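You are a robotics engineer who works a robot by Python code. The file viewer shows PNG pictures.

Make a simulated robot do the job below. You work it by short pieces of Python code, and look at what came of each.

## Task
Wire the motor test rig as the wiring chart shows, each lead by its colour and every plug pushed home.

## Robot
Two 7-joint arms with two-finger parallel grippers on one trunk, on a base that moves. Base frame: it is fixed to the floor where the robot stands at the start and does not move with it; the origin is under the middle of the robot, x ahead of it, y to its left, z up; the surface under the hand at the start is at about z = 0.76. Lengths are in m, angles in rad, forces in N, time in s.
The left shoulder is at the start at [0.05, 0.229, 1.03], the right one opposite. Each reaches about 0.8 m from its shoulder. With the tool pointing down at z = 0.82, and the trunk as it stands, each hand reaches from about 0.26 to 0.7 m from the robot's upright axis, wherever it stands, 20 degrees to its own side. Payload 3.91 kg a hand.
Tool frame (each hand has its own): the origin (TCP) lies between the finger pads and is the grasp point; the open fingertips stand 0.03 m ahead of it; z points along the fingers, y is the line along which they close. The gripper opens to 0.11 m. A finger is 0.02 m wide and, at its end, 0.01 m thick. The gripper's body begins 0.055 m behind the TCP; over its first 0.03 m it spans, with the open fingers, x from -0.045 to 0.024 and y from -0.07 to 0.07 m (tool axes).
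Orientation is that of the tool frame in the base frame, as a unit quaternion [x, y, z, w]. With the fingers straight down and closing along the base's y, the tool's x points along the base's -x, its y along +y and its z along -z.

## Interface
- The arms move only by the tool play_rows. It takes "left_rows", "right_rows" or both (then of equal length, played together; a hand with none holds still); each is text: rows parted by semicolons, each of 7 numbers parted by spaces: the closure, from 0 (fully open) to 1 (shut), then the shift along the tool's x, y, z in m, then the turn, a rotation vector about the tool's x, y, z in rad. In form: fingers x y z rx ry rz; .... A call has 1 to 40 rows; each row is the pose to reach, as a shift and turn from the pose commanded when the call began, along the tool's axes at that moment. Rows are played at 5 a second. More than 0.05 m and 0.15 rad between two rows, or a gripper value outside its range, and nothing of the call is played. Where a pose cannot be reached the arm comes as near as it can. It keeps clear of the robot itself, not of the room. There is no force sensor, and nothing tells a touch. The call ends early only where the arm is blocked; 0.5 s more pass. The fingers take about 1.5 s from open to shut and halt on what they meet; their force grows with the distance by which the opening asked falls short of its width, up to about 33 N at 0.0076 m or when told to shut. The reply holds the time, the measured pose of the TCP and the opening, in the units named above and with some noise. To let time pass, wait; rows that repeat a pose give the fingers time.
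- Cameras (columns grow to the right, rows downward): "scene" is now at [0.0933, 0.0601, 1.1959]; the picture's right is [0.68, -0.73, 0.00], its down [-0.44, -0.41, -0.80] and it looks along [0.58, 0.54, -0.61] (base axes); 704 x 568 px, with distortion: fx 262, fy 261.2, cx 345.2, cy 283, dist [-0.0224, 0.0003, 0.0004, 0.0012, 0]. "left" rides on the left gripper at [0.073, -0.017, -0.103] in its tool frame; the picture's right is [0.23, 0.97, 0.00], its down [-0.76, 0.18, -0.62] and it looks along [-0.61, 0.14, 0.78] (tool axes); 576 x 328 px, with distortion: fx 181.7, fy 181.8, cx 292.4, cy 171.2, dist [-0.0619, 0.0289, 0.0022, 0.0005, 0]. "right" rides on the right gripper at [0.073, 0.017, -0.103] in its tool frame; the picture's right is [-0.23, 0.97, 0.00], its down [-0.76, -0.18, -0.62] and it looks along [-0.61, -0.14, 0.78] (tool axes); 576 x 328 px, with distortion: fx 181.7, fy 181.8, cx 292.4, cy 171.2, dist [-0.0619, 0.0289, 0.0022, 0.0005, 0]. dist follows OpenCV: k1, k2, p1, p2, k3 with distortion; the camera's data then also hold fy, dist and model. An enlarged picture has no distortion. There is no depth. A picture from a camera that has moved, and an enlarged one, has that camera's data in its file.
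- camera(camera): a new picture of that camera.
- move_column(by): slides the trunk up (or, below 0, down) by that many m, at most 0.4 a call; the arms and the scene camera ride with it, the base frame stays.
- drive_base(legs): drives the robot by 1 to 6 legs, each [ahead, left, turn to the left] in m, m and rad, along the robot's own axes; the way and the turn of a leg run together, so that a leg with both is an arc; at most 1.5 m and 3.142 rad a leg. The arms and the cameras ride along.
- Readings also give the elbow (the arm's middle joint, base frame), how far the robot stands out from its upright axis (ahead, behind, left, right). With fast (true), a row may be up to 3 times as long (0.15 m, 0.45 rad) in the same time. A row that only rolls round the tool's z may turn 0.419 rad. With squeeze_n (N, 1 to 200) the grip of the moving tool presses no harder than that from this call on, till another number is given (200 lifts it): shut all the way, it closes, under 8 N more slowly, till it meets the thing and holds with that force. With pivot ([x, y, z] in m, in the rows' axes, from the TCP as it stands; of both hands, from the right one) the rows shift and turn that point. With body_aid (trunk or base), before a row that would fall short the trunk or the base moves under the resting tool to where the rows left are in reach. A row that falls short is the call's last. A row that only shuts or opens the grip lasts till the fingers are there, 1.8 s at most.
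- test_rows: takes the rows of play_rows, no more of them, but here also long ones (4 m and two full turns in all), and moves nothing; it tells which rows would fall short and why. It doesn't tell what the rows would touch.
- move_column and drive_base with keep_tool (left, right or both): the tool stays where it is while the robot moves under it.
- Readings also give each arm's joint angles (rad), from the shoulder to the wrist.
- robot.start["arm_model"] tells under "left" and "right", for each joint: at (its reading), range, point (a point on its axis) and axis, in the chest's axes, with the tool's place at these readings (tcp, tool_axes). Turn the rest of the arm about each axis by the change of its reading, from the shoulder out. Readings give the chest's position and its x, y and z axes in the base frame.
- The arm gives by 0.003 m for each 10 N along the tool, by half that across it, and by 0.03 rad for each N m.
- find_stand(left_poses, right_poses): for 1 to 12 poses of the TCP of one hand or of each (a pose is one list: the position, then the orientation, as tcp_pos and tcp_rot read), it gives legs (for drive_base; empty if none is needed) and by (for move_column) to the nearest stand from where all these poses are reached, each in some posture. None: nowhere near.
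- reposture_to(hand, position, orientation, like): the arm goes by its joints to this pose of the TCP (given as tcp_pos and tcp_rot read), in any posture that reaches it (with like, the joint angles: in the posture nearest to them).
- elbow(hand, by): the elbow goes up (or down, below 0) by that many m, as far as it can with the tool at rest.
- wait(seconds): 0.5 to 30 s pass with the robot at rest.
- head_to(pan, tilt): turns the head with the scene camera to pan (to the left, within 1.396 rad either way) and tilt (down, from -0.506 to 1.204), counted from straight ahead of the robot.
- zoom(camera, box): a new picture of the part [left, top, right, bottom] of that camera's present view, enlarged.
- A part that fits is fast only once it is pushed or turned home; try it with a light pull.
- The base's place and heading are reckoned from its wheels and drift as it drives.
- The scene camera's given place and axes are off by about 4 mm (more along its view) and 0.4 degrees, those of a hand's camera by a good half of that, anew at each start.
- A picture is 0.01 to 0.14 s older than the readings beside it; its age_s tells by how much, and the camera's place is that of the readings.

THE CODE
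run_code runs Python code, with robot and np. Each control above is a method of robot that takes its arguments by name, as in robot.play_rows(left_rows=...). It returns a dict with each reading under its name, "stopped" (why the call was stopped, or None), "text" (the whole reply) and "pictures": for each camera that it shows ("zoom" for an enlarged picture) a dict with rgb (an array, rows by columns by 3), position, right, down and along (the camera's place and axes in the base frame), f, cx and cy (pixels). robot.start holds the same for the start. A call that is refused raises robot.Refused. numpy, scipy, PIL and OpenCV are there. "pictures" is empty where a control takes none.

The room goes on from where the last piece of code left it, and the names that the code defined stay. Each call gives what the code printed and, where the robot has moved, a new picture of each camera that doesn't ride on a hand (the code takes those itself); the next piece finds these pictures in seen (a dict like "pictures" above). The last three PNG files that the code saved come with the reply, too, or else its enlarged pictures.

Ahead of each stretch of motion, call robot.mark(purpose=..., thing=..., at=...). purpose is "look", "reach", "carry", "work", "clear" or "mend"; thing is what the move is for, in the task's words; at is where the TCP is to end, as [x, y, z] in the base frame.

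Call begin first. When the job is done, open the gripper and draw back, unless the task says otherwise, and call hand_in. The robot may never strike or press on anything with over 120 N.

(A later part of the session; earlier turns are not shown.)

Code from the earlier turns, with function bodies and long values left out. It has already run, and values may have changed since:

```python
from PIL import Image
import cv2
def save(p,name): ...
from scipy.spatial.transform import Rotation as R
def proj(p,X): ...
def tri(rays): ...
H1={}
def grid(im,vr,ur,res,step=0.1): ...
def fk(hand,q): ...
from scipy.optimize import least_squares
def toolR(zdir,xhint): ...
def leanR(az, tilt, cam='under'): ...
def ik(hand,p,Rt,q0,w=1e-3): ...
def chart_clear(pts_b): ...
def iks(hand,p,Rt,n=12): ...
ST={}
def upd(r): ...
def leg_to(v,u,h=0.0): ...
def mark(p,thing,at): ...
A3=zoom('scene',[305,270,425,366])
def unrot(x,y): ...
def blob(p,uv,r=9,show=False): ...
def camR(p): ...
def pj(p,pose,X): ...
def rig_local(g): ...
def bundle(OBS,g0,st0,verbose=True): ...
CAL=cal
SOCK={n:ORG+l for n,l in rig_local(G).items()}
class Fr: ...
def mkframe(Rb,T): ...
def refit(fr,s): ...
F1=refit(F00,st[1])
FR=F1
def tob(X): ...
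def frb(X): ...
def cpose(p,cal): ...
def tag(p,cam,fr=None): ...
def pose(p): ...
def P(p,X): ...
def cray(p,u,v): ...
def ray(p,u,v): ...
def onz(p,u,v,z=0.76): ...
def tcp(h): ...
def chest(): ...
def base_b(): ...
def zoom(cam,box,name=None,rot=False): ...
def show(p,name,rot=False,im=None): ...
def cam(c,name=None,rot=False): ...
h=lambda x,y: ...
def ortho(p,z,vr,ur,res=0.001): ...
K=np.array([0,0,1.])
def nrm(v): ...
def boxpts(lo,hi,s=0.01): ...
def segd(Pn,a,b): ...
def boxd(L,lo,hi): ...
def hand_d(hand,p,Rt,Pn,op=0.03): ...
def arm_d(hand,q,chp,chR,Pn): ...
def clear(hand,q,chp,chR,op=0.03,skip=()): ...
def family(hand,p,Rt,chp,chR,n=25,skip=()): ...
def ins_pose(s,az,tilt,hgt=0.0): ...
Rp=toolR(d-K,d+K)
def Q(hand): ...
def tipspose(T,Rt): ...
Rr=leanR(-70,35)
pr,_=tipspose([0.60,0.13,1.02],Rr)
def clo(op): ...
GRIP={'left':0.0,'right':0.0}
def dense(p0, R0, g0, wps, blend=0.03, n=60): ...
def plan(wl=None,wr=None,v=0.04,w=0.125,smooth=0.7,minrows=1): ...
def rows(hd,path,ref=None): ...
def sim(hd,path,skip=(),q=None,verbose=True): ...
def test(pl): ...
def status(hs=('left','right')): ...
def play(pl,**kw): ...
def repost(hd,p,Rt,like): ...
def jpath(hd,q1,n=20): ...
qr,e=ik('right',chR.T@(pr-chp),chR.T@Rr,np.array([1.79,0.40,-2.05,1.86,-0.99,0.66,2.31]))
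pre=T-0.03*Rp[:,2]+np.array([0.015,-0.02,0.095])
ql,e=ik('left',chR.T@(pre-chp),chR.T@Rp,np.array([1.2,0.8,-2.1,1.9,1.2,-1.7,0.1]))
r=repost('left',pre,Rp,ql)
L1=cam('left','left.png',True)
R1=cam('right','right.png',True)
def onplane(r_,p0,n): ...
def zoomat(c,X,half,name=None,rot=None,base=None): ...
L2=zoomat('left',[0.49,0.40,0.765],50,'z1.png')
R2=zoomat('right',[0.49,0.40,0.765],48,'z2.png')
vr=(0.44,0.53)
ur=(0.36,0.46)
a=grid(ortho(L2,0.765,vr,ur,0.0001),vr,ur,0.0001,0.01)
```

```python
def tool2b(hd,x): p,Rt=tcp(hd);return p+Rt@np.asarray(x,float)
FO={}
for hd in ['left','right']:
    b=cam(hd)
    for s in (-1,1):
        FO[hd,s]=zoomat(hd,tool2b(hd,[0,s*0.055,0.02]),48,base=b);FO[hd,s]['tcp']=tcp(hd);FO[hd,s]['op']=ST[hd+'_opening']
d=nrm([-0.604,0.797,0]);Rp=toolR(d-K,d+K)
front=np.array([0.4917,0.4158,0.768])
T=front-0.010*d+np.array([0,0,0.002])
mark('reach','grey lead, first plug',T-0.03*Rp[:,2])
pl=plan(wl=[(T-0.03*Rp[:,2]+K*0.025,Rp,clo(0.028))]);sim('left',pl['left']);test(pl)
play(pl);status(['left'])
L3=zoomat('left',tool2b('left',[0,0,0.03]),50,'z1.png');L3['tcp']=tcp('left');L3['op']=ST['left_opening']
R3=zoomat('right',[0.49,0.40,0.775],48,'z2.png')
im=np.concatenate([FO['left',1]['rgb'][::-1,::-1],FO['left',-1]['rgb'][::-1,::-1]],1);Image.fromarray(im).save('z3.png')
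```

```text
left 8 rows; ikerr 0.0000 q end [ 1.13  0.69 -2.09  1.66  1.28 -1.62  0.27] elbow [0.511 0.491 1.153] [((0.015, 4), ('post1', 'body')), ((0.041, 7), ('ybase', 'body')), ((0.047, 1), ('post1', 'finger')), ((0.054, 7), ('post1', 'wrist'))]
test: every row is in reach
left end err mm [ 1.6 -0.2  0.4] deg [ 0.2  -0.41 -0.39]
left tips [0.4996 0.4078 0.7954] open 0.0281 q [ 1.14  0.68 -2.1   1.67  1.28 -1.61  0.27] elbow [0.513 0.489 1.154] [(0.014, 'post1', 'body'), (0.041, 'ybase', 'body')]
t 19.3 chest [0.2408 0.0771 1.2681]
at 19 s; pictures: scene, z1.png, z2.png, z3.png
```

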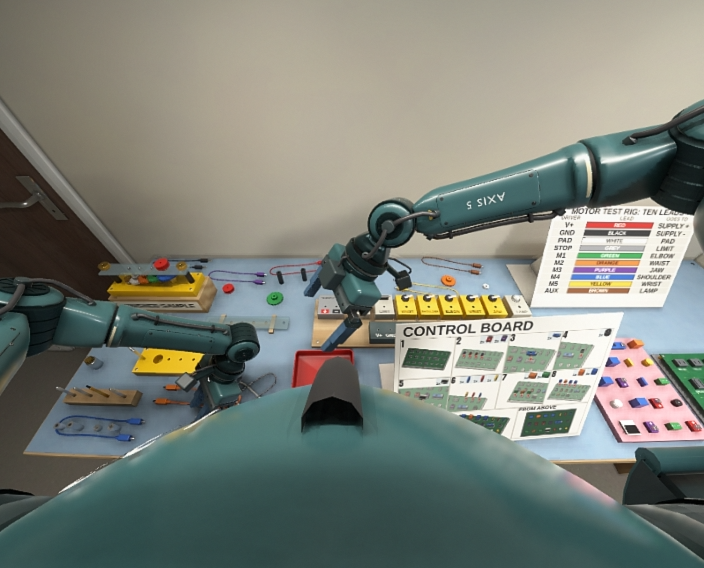

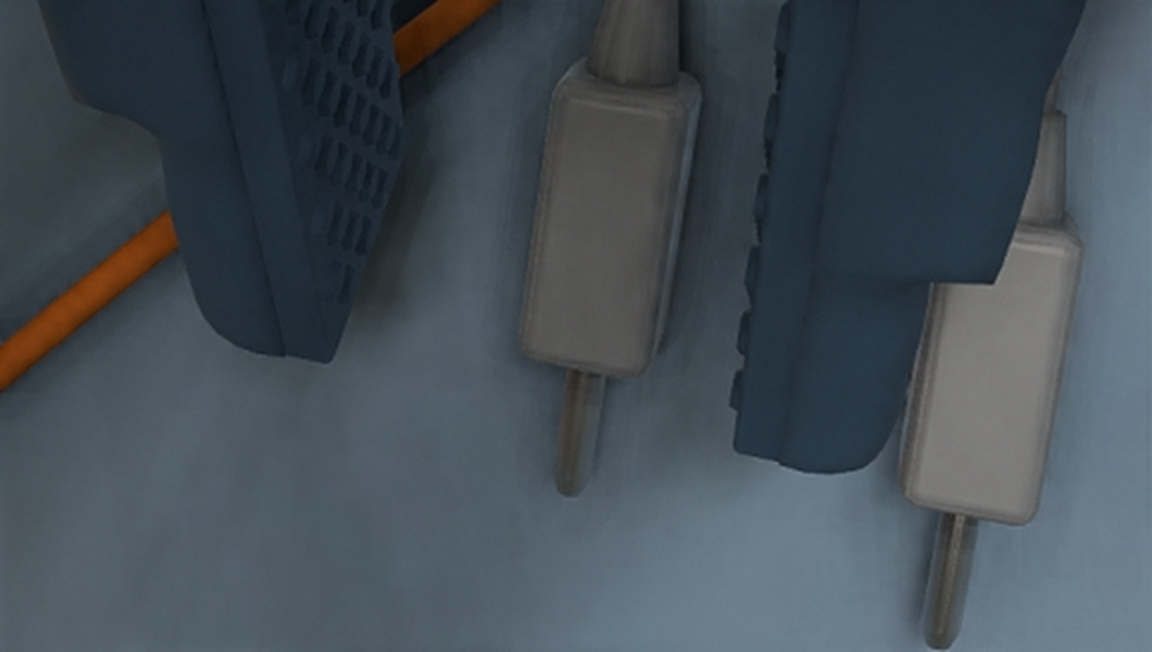

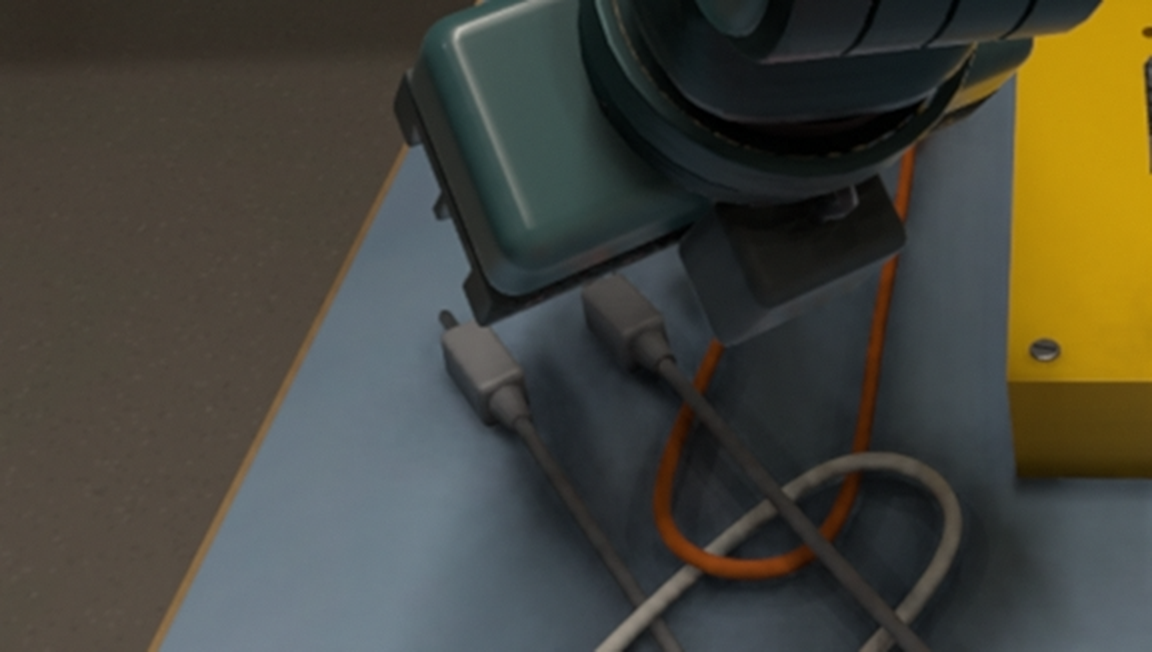

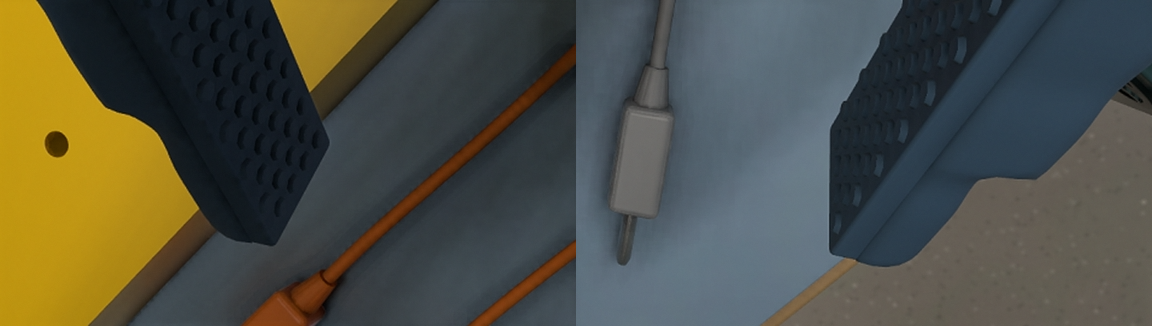

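```python
def unrot1(x,y): return (575-x,327-y)
def toolray(p,uv):
    o,d_=ray(p,*uv);tp,tR=p['tcp'];return tR.T@(o-tp),tR.T@d_
for s,a,b in [(1,(274,245),(331,362)),(1,(329,142),(406,135)),(-1,(255,252),(735,450))]:
    o1,d1=toolray(FO['left',s],unrot1(*a));o2,d2=toolray(L3,unrot(*b))
    sh=np.array([0,s*(FO['left',s]['op']-L3['op'])/2,0])
    print(s,o1,o2,tri([(o1-sh,d1),(o2,d2)]))
for n,a,b in [('Btip',(442,510),(571,493)),('Atip',(714,621),(940,646)),('B top front R',(499,424),(645,377)),('B top front L',(411,408),(522,353)),('A front R',(779,532),(1031,525)),('A front L',(687,515),(903,497))]:
    print(n,tri([ray(L2,*unrot(*a)),ray(L3,*unrot(*b))]), onz(L3,*unrot(*b),z=0.768 if 'tip' in n else 0.7745))
# wide-baseline features for the table height
print(ST['left_tcp_pos'],ST['left_tcp_rot'],L3['position'],L3['along'])
```

```text
1 [ 0.0727 -0.0173 -0.1037] [ 0.0713 -0.0165 -0.1029] (array([0.0077, 0.0158, 0.0299]), [0.0003979253737219021, 0.00039792537372191294])
1 [ 0.0727 -0.0173 -0.1037] [ 0.0713 -0.0165 -0.1029] (array([-0.0119,  0.0159,  0.0298]), [0.0007669295615720276, 0.0007669295615720308])
-1 [ 0.0727 -0.0173 -0.1037] [ 0.0713 -0.0165 -0.1029] (array([ 0.0084, -0.0136,  0.0289]), [0.0005641111953780413, 0.0005641111953780531])
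Btip (array([0.4915, 0.4121, 0.8093]), [0.0009426363713061865, 0.0009426363713062622]) [0.4861 0.4269 0.768 ]
Atip (array([0.4083, 0.4525, 0.6231]), [0.0009197098588094187, 0.0009197098588092378]) [0.4557 0.4118 0.768 ]
B top front R (array([0.4979, 0.3945, 0.8356]), [0.00031796799521162784, 0.00031796799521189347]) [0.4902 0.4128 0.7745]
B top front L (array([0.5016, 0.4051, 0.817 ]), [0.00045299742587118615, 0.000452997425870979]) [0.4985 0.4193 0.7745]
A front R (array([0.4106, 0.432 , 0.6136]), [0.0008106862092429668, 0.0008106862092430598]) [0.4607 0.3974 0.7745]
A front L (array([0.7119, 0.167 , 1.7226]), [0.0009427051682529065, 0.0009427051682530399]) [0.469  0.4036 0.7745]
[0.3142, 0.5637, 0.8166] [0.237, 0.893, 0.102, -0.368] [0.3244 0.5379 0.94  ] [-0.0325  0.1892 -0.9814]
at 19 s; pictures: none, as the robot has not moved
```

```python
def gray(p): return cv2.cvtColor(p['rgb'],cv2.COLOR_RGB2GRAY).astype(np.float32)
ps=[zoom('left',[240,80,340,137]) for i in range(6)]
for p in ps:
    print(p['position'],p['along'],p['right'],p['f'],p['cx'],p['cy'],p['age_s'],np.round(cv2.phaseCorrelate(gray(ps[0]),gray(p))[0],2))
print(robot.test_rows(left_rows='0.745 0 0 0 0 0 0'))
```

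```text
[0.3244 0.5379 0.94  ] [-0.0325  0.1892 -0.9814] [0.3432 0.9244 0.1668] 1007.4 301.9 516.5 0.031 [ 0. -0.]
[0.3244 0.5379 0.94  ] [-0.0325  0.1892 -0.9814] [0.3432 0.9244 0.1668] 1007.4 301.9 516.5 0.031 [-0.   -0.02]
[0.3244 0.5379 0.94  ] [-0.0325  0.1892 -0.9814] [0.3432 0.9244 0.1668] 1007.4 301.9 516.5 0.031 [-0.   -0.01]
[0.3244 0.5379 0.94  ] [-0.0325  0.1892 -0.9814] [0.3432 0.9244 0.1668] 1007.4 301.9 516.5 0.031 [-0.01  0.  ]
[0.3244 0.5379 0.94  ] [-0.0325  0.1892 -0.9814] [0.3432 0.9244 0.1668] 1007.4 301.9 516.5 0.031 [-0.02 -0.  ]
[0.3244 0.5379 0.94  ] [-0.0325  0.1892 -0.9814] [0.3432 0.9244 0.1668] 1007.4 301.9 516.5 0.031 [-0.01  0.  ]
{'stopped': None, 'text': 'every row is in reach', 'every row is in reach': '', 'pictures': {}}
at 19 s; pictures: scene, 068_zoom.png, 069_zoom.png, 070_zoom.png
```

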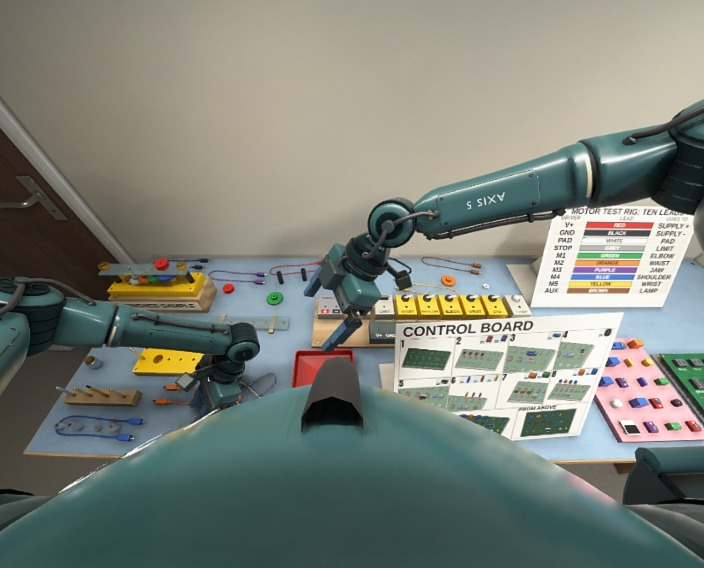

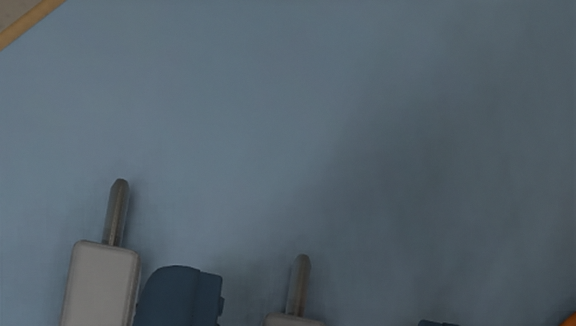

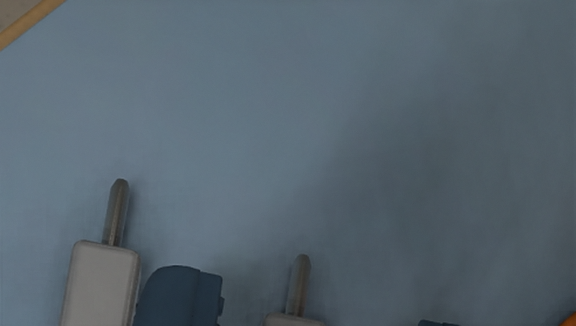

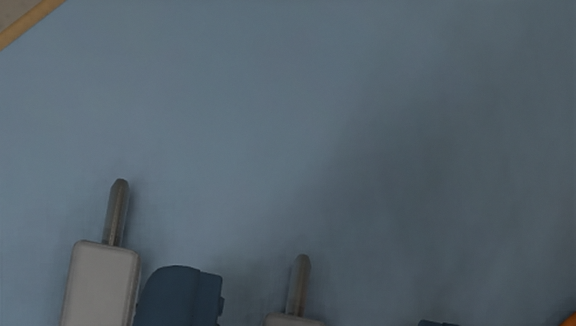

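```python
for p in (R2,R3): print(p['position'],p['along'],p['right'],p['cx'],p['cy'],p['f'])
print(onz(R2,*unrot(1031,314),z=0.783),onz(R3,*unrot(1044,350),z=0.783))
a=gray(R2)[0:100,0:250];
m=cv2.matchTemplate(gray(R3),a[20:95,20:230].copy(),cv2.TM_CCOEFF_NORMED);print(np.unravel_index(m.argmax(),m.shape),m.max())
S3=cam('scene');
A6=zoom('scene',[305,270,425,366])
for p in (A3,A6): print(p['position'],p['along'],p['right'])
print([ (blob(p,P(p,SOCK[n]),8)-P(p,SOCK[n])).round(2) for n in ['V+','GND'] for p in (A3,A6)])
r=upd(robot.wait(seconds=0.5));print(r['text'])
for c in ['left','right']:
    p=cam(c);print(p['position'],p['along'],p['right'])
```

```text
[0.5786 0.2469 1.0873] [-0.547   0.7846 -0.2921] [-0.8355 -0.5339  0.1303] 224.9 567.3 1057.4
[0.5787 0.2468 1.0874] [-0.547   0.7846 -0.2919] [-0.8355 -0.534   0.1302] 218.5 550.1 1059.8
[0.5989 0.3794 0.783 ] [0.5988 0.3796 0.783 ]
(np.int64(1), np.int64(14)) 0.743204
[0.2869 0.2109 1.4188] [ 0.6062  0.2633 -0.7505] [ 0.3984 -0.9172  0.    ]
[0.2869 0.2109 1.4176] [ 0.6062  0.2632 -0.7505] [ 0.3983 -0.9173  0.    ]
[array([ 0.01, -0.45]), array([-0.08, -0.42]), array([ 0.12, -0.46]), array([ 0.02, -0.37])]
clock: 19.8
left_tcp_pos: [0.314, 0.5638, 0.8165]
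left_tcp_rot: [0.237, 0.893, 0.102, -0.368]
left_opening: 0.0281
left_joint angles: [1.141, 0.684, -2.103, 1.667, 1.278, -1.611, 0.269]
left_elbow: [0.2756, 0.6546, 1.1544]
right_tcp_pos: [0.51, 0.3466, 1.0443]
right_tcp_rot: [0.876, -0.379, -0.275, -0.119]
right_opening: 0.11
right_joint angles: [1.792, 0.398, -2.051, 1.866, -0.988, 0.653, 2.304]
right_elbow: [0.6305, -0.0035, 1.3218]
trunk travel left (down, up): [-0.489, 0.014]
robot x, y, heading: [0.1867, 0.1644, 0.406]
stands out: [0.457, 0.295, 0.485, 0.398]
chest position: [0.189, 0.1683, 1.2681]
chest axes: [[0.9175, 0.3978, 0.0], [-0.3978, 0.9175, 0.0], [0.0, 0.0, 1.0]]
head pan, tilt: [0.0, 0.848]
[0.3242 0.538  0.9399] [-0.0322  0.1889 -0.9815] [0.3432 0.9244 0.1667]
[0.5787 0.2468 1.0874] [-0.547   0.7846 -0.2919] [-0.8355 -0.5339  0.1304]
at 20 s; pictures: scene, 074_zoom.png
```

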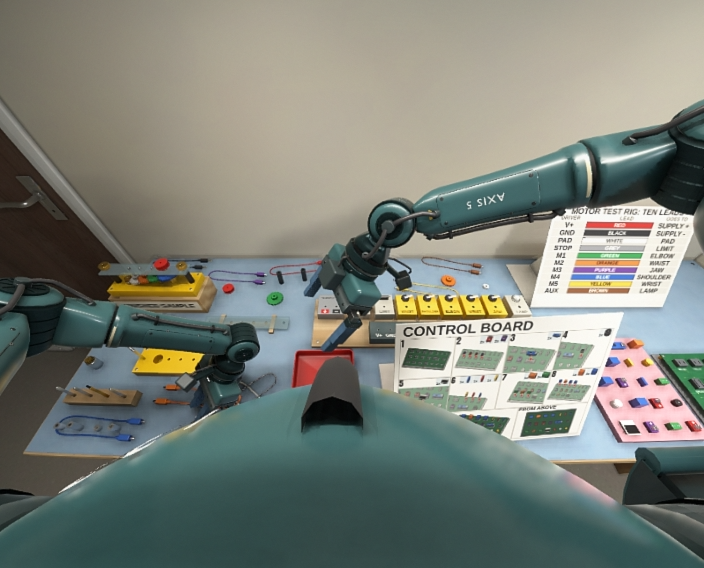

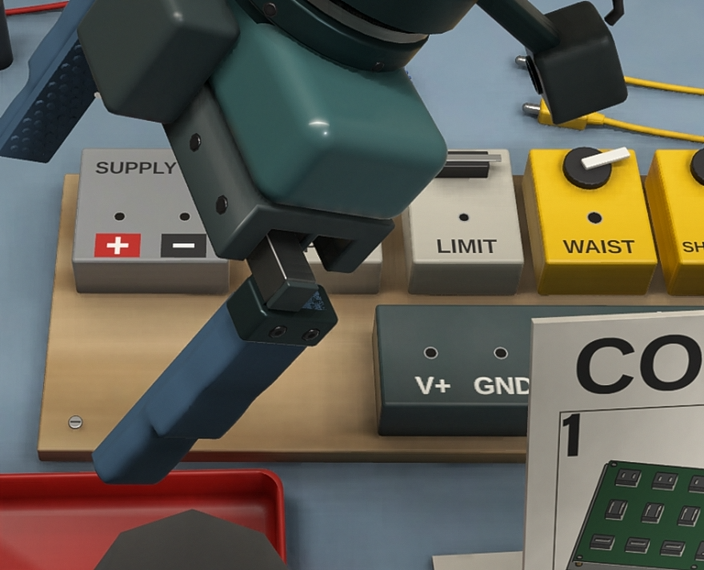

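```python
def mount(hd,p,tp=None):
    tp,tR=tp or tcp(hd);o,M=cpose(p,np.zeros(6));return tR.T@(o-tp),tR.T@M
for hd in ['left','right']:
    o,M=mount(hd,cam(hd));print(hd,'now',o,R.from_matrix(M).as_rotvec())
    f=FO[hd,1];o,M=mount(hd,f,f['tcp']);print(hd,'before',o,R.from_matrix(M).as_rotvec())
    p=robot.start;o,M=mount(hd,tag(dict(H1[hd]),hd,F1),(tob([0.3285,0.4669,1.2838] if hd=='left' else [0.4143,0.0266,1.2878]),FR.R@R.from_quat([-0.001,1,0.001,0.001] if hd=='left' else [0,1,0,0]).as_matrix()));print(hd,'H1',o,R.from_matrix(M).as_rotvec())
    chp,chR=chest();a=fk(hd,Q(hd));print('fk-reading',chR@a[0]+chp-tcp(hd)[0])
L4=cam('left','z2.png',True)
vr=(0.42,0.76);ur=(0.33,0.78)
a=ortho(L1,0.768,vr,ur,0.0005);b=ortho(L4,0.768,vr,ur,0.0005)
Image.fromarray((a//2+b//2)).save('z1.png')
```

```text
left now [ 0.0718 -0.0163 -0.1028] [-0.5657 -0.452   1.2857]
left before [ 0.0732 -0.0171 -0.1036] [-0.5682 -0.4482  1.2885]
left H1 [ 0.0734 -0.0166 -0.1031] [-0.5666 -0.4493  1.2882]
fk-reading [ 0.0011  0.0001 -0.0006]
right now [ 0.0737  0.0183 -0.1038] [-0.483  -0.6025  1.7212]
right before [ 0.0737  0.0183 -0.1038] [-0.4828 -0.6023  1.7212]
right H1 [ 0.0716  0.0148 -0.1017] [-0.4786 -0.6022  1.721 ]
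fk-reading [ 0.0015 -0.0005 -0.0003]
at 20 s; pictures: z2.png, z1.png
```

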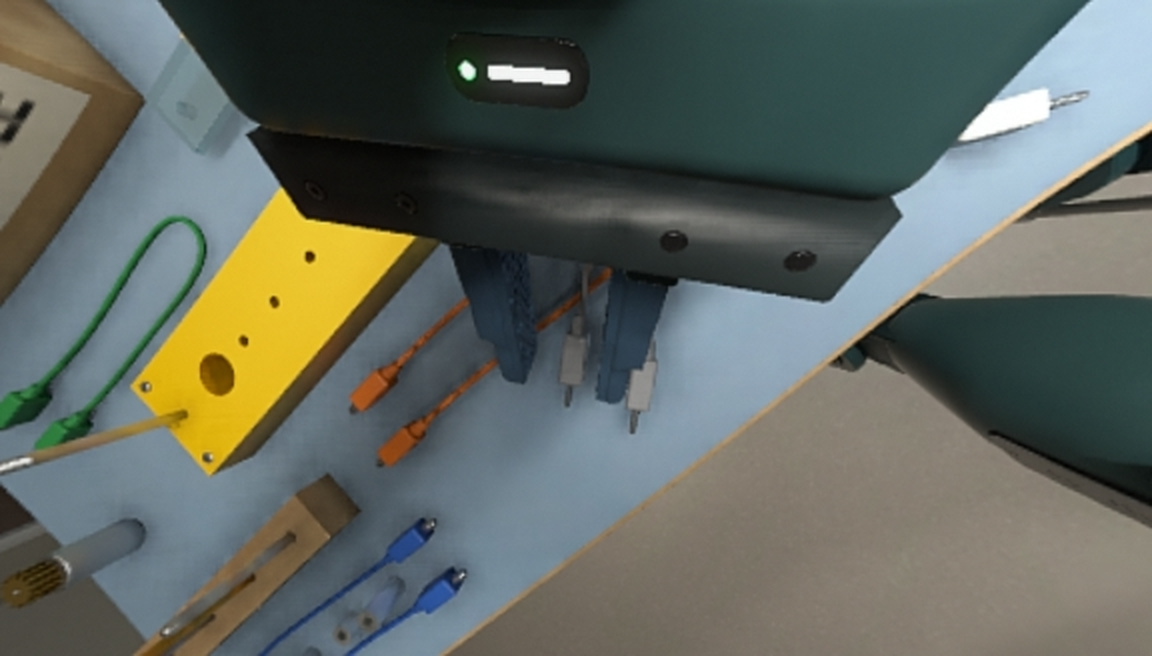

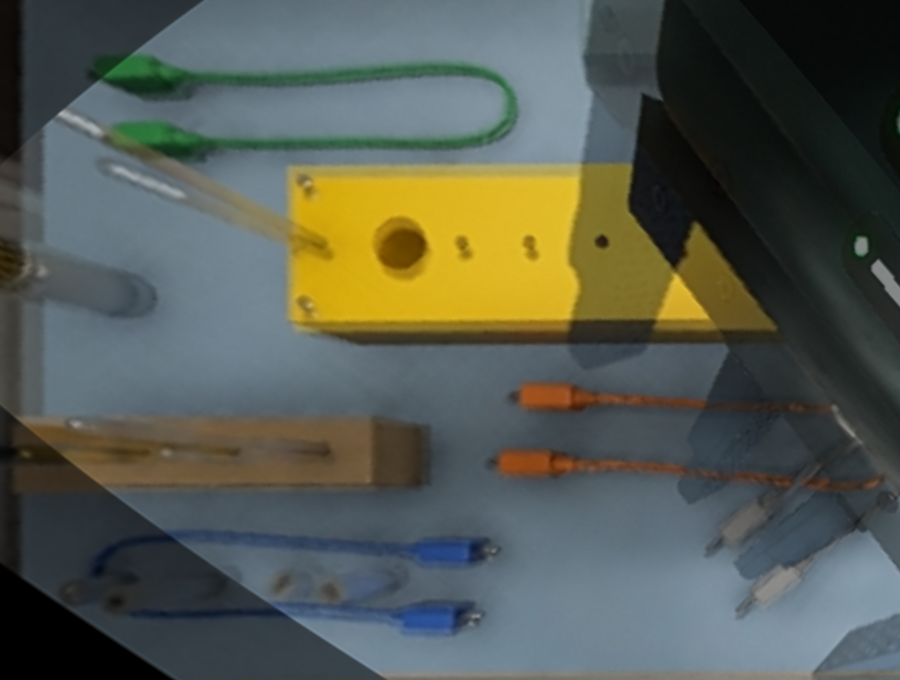

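```python
MOUNT={}
MOUNT['left']=[np.array([0.073,-0.017,-0.103]),R.from_rotvec([-0.5668,-0.4498,1.2875]).as_matrix()@R.from_rotvec(CAL['left'][3:]).as_matrix()]
MOUNT['right']=[np.array([0.073,0.017,-0.103]),R.from_rotvec([-0.4815,-0.6023,1.7211]).as_matrix()@R.from_rotvec(CAL['right'][3:]).as_matrix()]
def fitmount(hd,obs):
    o0,M0=MOUNT[hd]
    def f(x):
        M=M0@R.from_rotvec(x[3:6]).as_matrix();res=[]
        for p,uv,X,s in obs: res.append(pj(p,(o0+x[:3],M),np.array(X)+np.array([X[0]*x[7]*100,s*x[6],0]))-np.array(uv))
        return np.r_[np.ravel(res),x[:3]/0.003,x[3:6]/0.003,x[6]/0.001,x[7]/0.0005]
    s=least_squares(f,np.zeros(8),x_scale=0.001);print(s.x,s.fun.round(1));x=s.x
    MOUNT[hd]=[o0+x[:3],M0@R.from_rotvec(x[3:6]).as_matrix()]
o=0.1098/2;c=0.0281/2
fitmount('left',[(FO['left',1],unrot1(274,245),[.01,o,.03],1),(FO['left',1],unrot1(329,142),[-.01,o,.03],1),(FO['left',-1],unrot1(255,252),[.01,-o,.03],-1),
  (L3,unrot(331,362),[.01,c,.03],1),(L3,unrot(406,135),[-.01,c,.03],1),(L3,unrot(735,450),[.01,-c,.03],-1)])
print(MOUNT['left'])
def ctcp(p):
    o,M=pose(p);mo,mM=MOUNT[p['cam']];Rt=M@mM.T;return o-Rt@mo,Rt
CUR={}
def rtcp(h): return tob(ST[h+'_tcp_pos']),FR.R@R.from_quat(ST[h+'_tcp_rot']).as_matrix()
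def refresh(hs=('left','right')):
    for hd in hs: CUR[hd]=cam(hd)
def tcp(hd): return ctcp(CUR[hd])
_upd=upd
def upd(r):
    _upd(r);refresh();return r
refresh()
for hd in ['left','right']: print(hd,tcp(hd)[0]-rtcp(hd)[0])
for z in (0.771,0.7745):
    a=onz(L3,*unrot(645,377),z=z);b=onz(L3,*unrot(522,353),z=z);c=onz(L3,*unrot(688,98),z=z);e=onz(L3,*unrot(553,90),z=z)
    print(z,(a+b)/2,np.linalg.norm(a-b),np.linalg.norm((a+b-c-e)/2),nrm(a+b-c-e))
print(onz(L3,*unrot(571,495),z=0.7665))
```

```text
[ 0.0013 -0.0012 -0.0008  0.0004  0.0009 -0.0001  0.0008 -0.0001] [ 0.9 -0.8 -0.9  2.3  0.1  0.7  0.2 -0.2 -0.1 -2.7 -0.3  0.5  0.4 -0.4 -0.3  0.1  0.3 -0.   0.8 -0.2]
[array([ 0.0743, -0.0182, -0.1038]), array([[ 0.2278, -0.761 , -0.6075],
       [ 0.9737,  0.177 ,  0.1433],
       [-0.0015, -0.6241,  0.7813]])]
left [ 0.0021 -0.0005 -0.0027]
right [-0.0023 -0.0031  0.0012]
0.771 [0.494  0.4172 0.771 ] 0.010750493832306713 0.02365376586125644 [-0.6249  0.7807  0.    ]
0.7745 [0.4944 0.416  0.7745] 0.010527493565363316 0.02316310969386945 [-0.6249  0.7807  0.    ]
[0.4858 0.4276 0.7665]
at 20 s; pictures: none, as the robot has not moved
```

```python
CAL['left'][:3]=MOUNT['left'][1].T@np.array([0.0013,-0.0012,-0.0008])
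print(tcp('left')[0]-rtcp('left')[0])
L5=zoomat('left',tool2b('left',[0,0,0.03]),50)
a=onz(L3,*unrot(645,377),z=0.7725);b=onz(L3,*unrot(522,353),z=0.7725);front=(a+b)/2
d=nrm([-0.615,0.789,0]);Rp=toolR(d-K,d+K)
T=front-0.0095*d;T[2]=0.7688;print(T)
mark('reach','grey lead, first plug',T-0.03*Rp[:,2])
pl=plan(wl=[(T-0.03*Rp[:,2],Rp,clo(0.028))],v=0.015)
play(pl);status(['left'])
L6=zoomat('left',tool2b('left',[0,0,0.03]),50,'z1.png')
R6=zoomat('right',[0.49,0.40,0.775],48,'z2.png')
```

```text
[ 0.0008 -0.0005 -0.001 ]
[0.4986 0.4098 0.7688]
left end err mm [-0.5 -0.1  1.6] deg [ 0.2   0.41 -0.01]
left tips [0.4979 0.4098 0.7705] open 0.0281 q [ 1.08  0.65 -2.1   1.57  1.27 -1.57  0.24] elbow [0.511 0.481 1.137] [(0.012, 'post1', 'body'), (0.015, 'ybase', 'body')]
t 20.9 chest [0.2408 0.0771 1.2681]
at 21 s; pictures: scene, z1.png, z2.png
```

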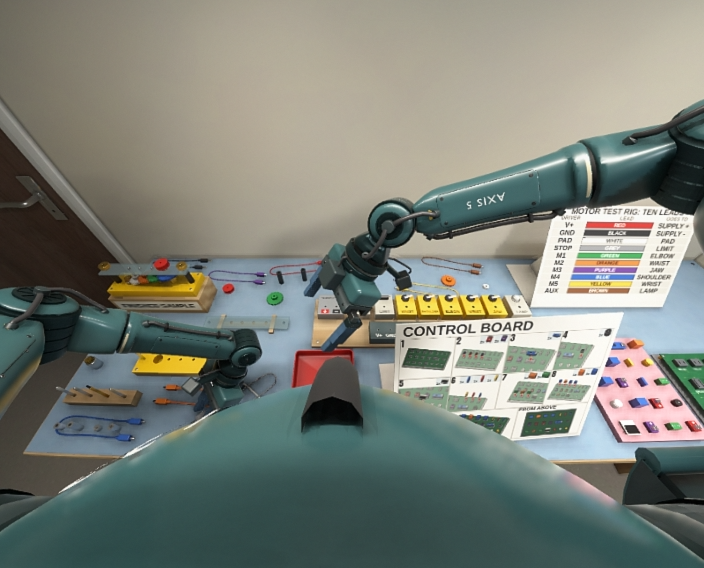

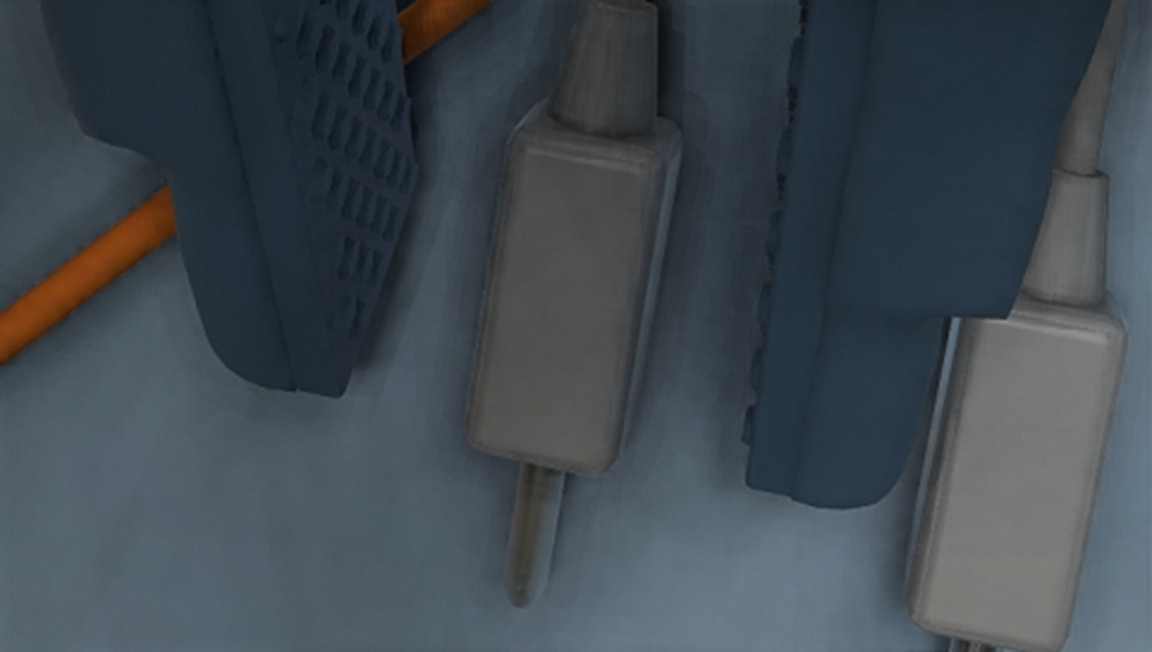

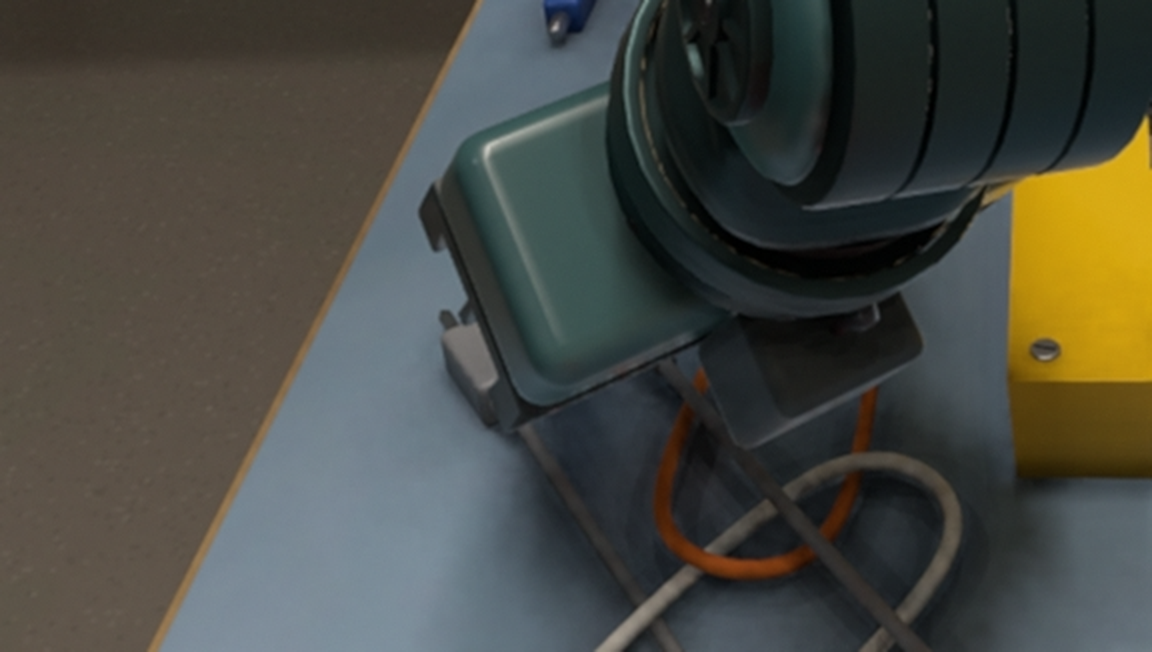

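```python
p0,R0=tcp('left')
play({'left':[(p0-K*0.0015,R0,GRIP['left']),(p0-K*0.0015,R0,1.0)]})
print(ST['left_opening'])
L7=zoomat('left',tool2b('left',[0,0,0.03]),50,'z1.png');L7['tcp']=tcp('left')
p0,R0=tcp('left');print(p0+0.03*R0[:,2])
mark('carry','grey lead',p0+np.array([0.02,-0.03,0.12]))
pl=plan(wl=[(p0+K*0.03,R0,1.0),(p0+np.array([0.02,-0.03,0.12]),R0,1.0)],v=0.025);sim('left',pl['left'])
play(pl);status(['left'])
R7=zoomat('right',[0.52,0.33,0.80],90,'z2.png')
L8=zoomat('left',tool2b('left',[0,0,0.03]),50,'z3.png')
```

```text
left end err mm [-1.9  1.1 -0.6] deg [-0.02 -0.05 -0.02]
0.0107
[0.4961 0.4109 0.7684]
left 8 rows; ikerr 0.0000 q end [ 1.31  0.73 -2.02  1.86  1.44 -1.8   0.33] elbow [0.523 0.5   1.197] [((0.014, 0), ('post1', 'body')), ((0.021, 0), ('ybase', 'body')), ((0.041, 0), ('post1', 'wrist')), ((0.052, 0), ('ybase', 'finger'))]
left end err mm [ 2.1  0.8 -0.7] deg [-0.01 -0.03  0.05]
left tips [0.5182 0.3816 0.8877] open 0.0106 q [ 1.3   0.73 -2.01  1.85  1.43 -1.81  0.32] elbow [0.519 0.499 1.194] [(0.073, 'post1', 'body'), (0.087, 'post1', 'finger')]
t 23.8 chest [0.2407 0.0772 1.2686]
at 26 s; pictures: scene, z1.png, z2.png, z3.png
```

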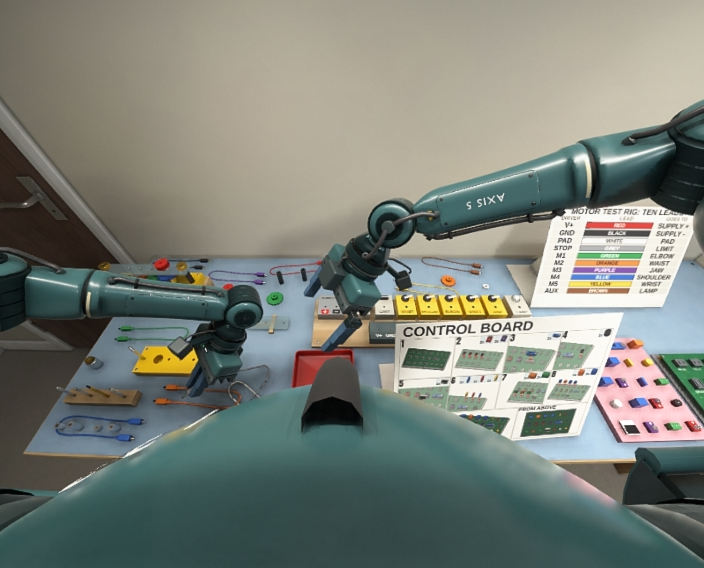

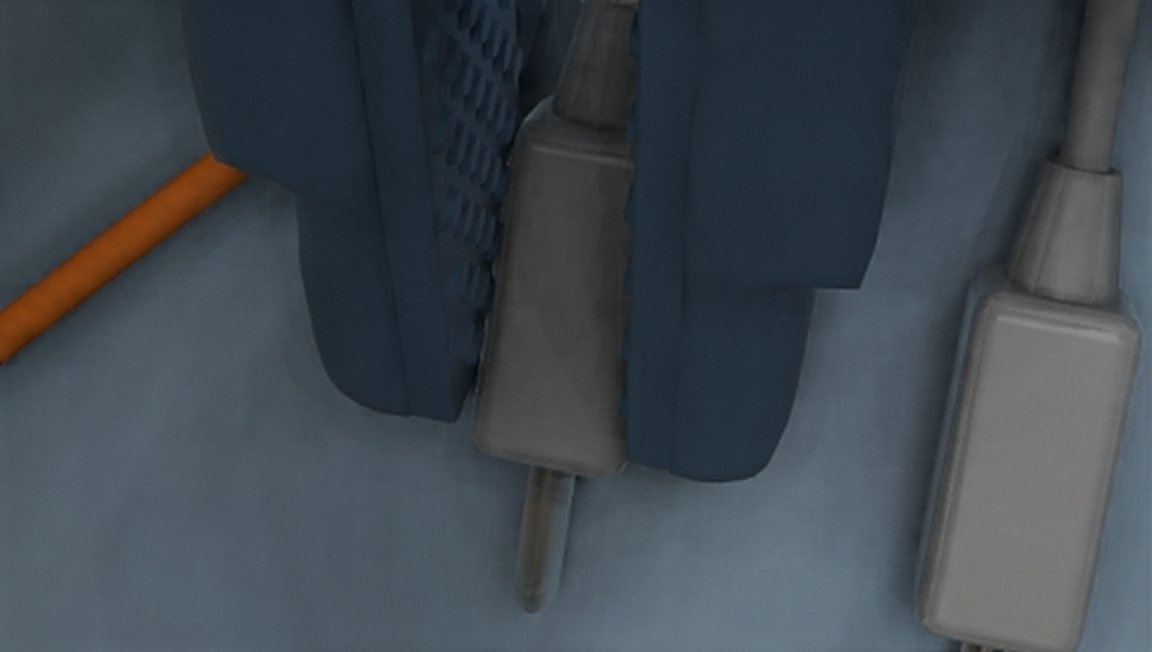

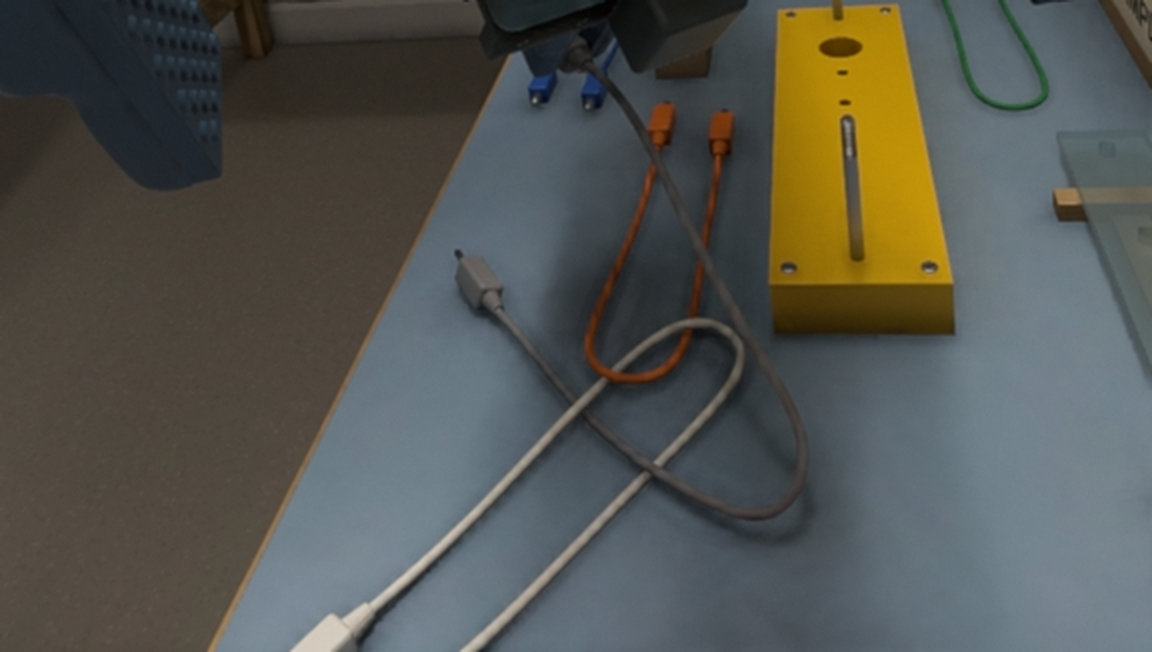

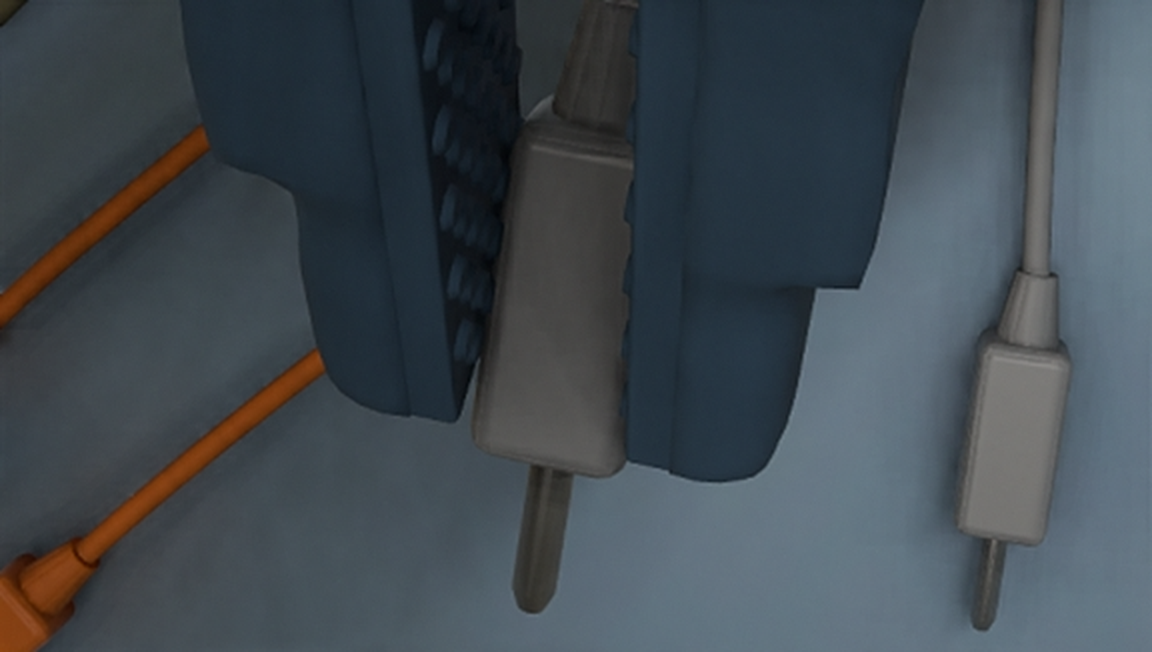

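```python
CMD={'left':None,'right':(pr.copy(),Rr.copy())}
# left: mean of the camera's and the TCP's readings
a,b=ctcp(CUR['left']),rtcp('left');CMD['left']=((a[0]+b[0])/2,b[1])
def tcp(hd): return CMD[hd][0].copy(),CMD[hd][1].copy()
def play(pl,quiet=False,**kw):
    n=len(next(iter(pl.values())))
    for a in range(0,n,40):
        r=upd(robot.play_rows(**{hd+'_rows':rows(hd,pa[a:a+40]) for hd,pa in pl.items()},**kw))
        for hd,pa in pl.items(): e=pa[a:a+40][-1];CMD[hd]=(e[0].copy(),e[1].copy());GRIP[hd]=e[2]
        if r.get('stopped') or 'short' in r['text']: print(r['text'][:700]);break
    for hd,pa in pl.items():
        p,Rt=rtcp(hd);e=(p-pa[-1][0])*1000
        if not quiet or np.linalg.norm(e)>3: print(hd,'end err mm',e.round(1),'cam',((ctcp(CUR[hd])[0]-pa[-1][0])*1000).round(1),'deg',np.degrees(R.from_matrix(Rt@pa[-1][1].T).as_rotvec()).round(2))
    return r
def repost(hd,p,Rt,like):
    r=upd(robot.reposture_to(hand=hd,position=[float(x) for x in frb(p)],orientation=[float(x) for x in R.from_matrix(FR.R.T@Rt).as_quat()],like=[float(x) for x in like]));CMD[hd]=(np.array(p),Rt.copy());return r
def tips(hd): p,Rt=tcp(hd);return p+0.03*Rt[:,2]
def W(T,Rt,g): return (np.asarray(T,float)-0.03*Rt[:,2],Rt,g)
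Rl=leanR(-65,45,'top')
pl=plan(wl=[W([0.53,0.37,1.06],Rl,1.0)],v=0.03);qs=sim('left',pl['left']);test(pl)
pl2=plan(wl=[W([0.53,0.37,1.06],Rl,1.0),W([0.55,0.35,1.22],Rl,1.0)],v=0.03);qs=sim('left',pl2['left']);test(pl2)
mark('carry','grey lead',pl['left'][-1][0])
play(pl);status(['left'])
R8=zoomat('right',[0.52,0.33,0.86],150,'z2.png')
```

```text
left 8 rows; ikerr 0.0000 q end [ 1.82  0.74 -2.05  2.17  1.75 -1.98  0.26] elbow [0.526 0.502 1.32 ] [((0.08, 0), ('post1', 'body')), ((0.093, 0), ('post1', 'finger')), ((0.122, 0), ('ybase', 'finger')), ((0.135, 0), ('post1', 'wrist'))]
test: every row is in reach
left 14 rows; ikerr 0.0000 q end [ 2.47  0.54 -2.25  2.03  2.19 -1.98 -0.05] elbow [0.47  0.453 1.475] [((0.082, 0), ('post1', 'body')), ((0.094, 0), ('post1', 'finger')), ((0.123, 0), ('ybase', 'finger')), ((0.136, 0), ('post1', 'wrist'))]
test: every row is in reach
left end err mm [-1.6  1.7 -0.2] cam [-1.  -0.   0.9] deg [-0.28  0.08  0.34]
left tips [0.53 0.37 1.06] open 0.0106 q [ 1.94  0.69 -2.18  2.17  1.79 -1.87  0.24] elbow [0.525 0.488 1.351] [(0.221, 'post1', 'finger'), (0.249, 'post1', 'body')]
t 27.8 chest [0.2392 0.0776 1.2687]
at 28 s; pictures: scene, z2.png
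```

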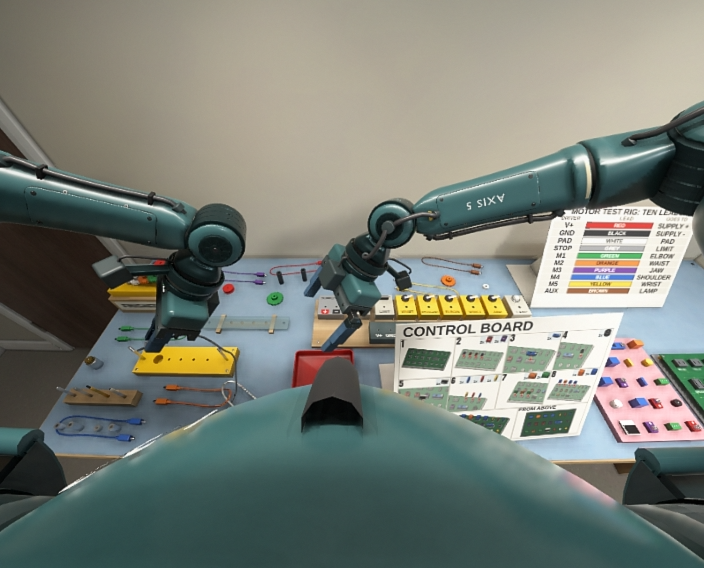

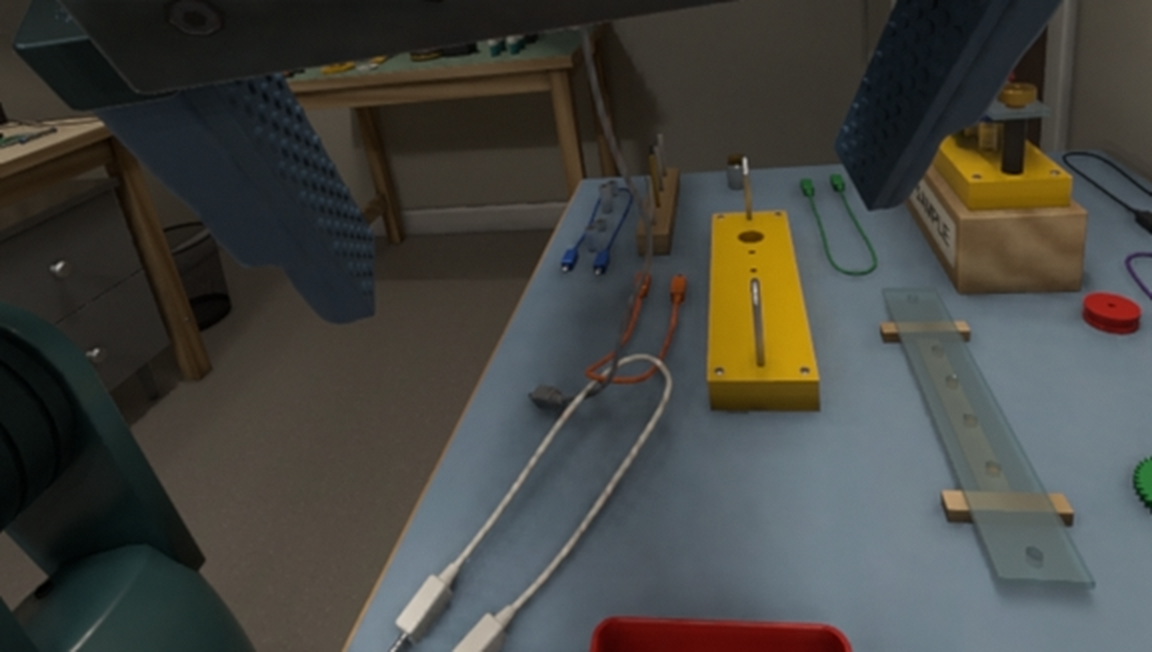

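```python
pl=plan(wl=[W([0.55,0.36,1.22],Rl,1.0)],v=0.022);qs=sim('left',pl['left']);test(pl)
mark('carry','grey lead',pl['left'][-1][0])
play(pl);status(['left'])
R8=zoomat('right',[0.52,0.33,0.88],150,'z2.png')
```

```text
left 10 rows; ikerr 0.0000 q end [ 2.48  0.56 -2.28  2.03  2.17 -1.98 -0.07] elbow [0.464 0.459 1.475] [((0.226, 0), ('post1', 'finger')), ((0.254, 0), ('post1', 'body')), ((0.258, 0), ('chart', 'wrist')), ((0.261, 0), ('chart', 'body'))]
test: every row is in reach
left end err mm [-0.7  1.2  0.7] cam [-2.   1.6  0.5] deg [-0.28  0.08  0.34]
left tips [0.55 0.36 1.22] open 0.0106 q [ 2.45  0.59 -2.23  2.03  2.15 -2.01 -0.05] elbow [0.466 0.469 1.468] [(0.349, 'chart', 'body'), (0.36, 'chart', 'wrist')]
t 30.3 chest [0.2392 0.0775 1.2686]
at 31 s; pictures: scene, z2.png
```

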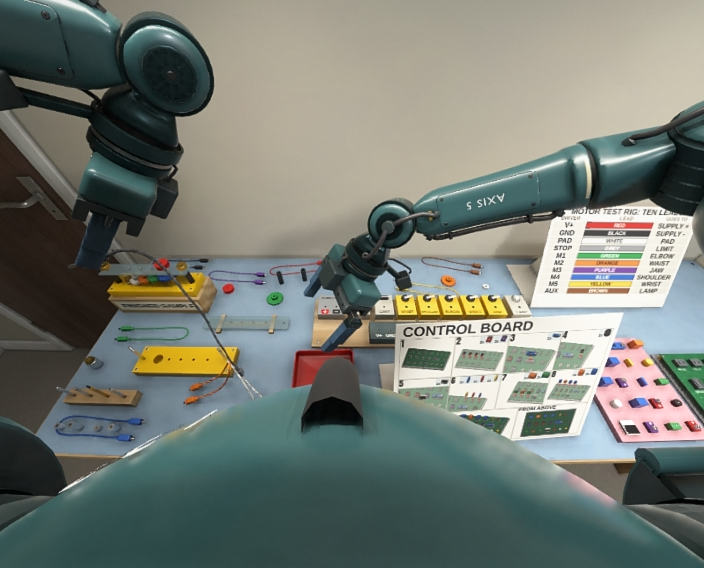

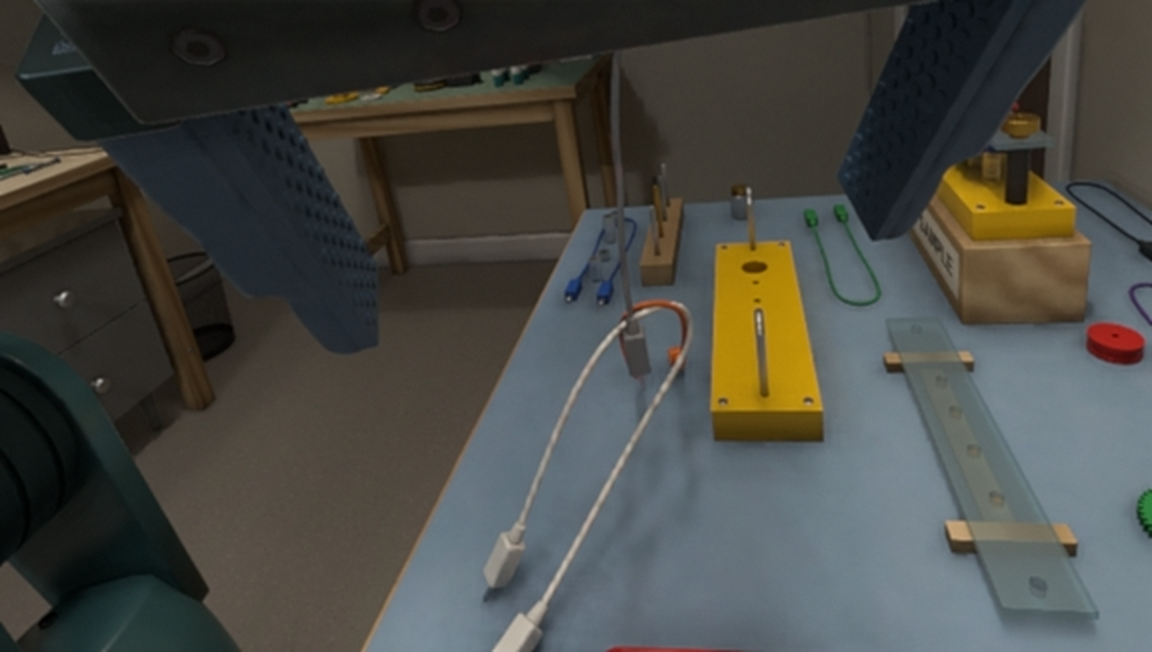

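```python
X=tri([ray(R8,*unrot(632,325)),ray(tag(seen['scene'],'scene'),232,365)]);print(X)
Xc=X[0]
a=zoomat('right',Xc,40,'z1.png');b=zoomat('scene',Xc,50,'z2.png');c=zoomat('left',Xc,48,'z3.png')
```

```text
(array([0.5641, 0.3097, 0.8942]), [0.005828513812324001, 0.005828513812324247])
at 31 s; pictures: z1.png, z2.png, z3.png
```

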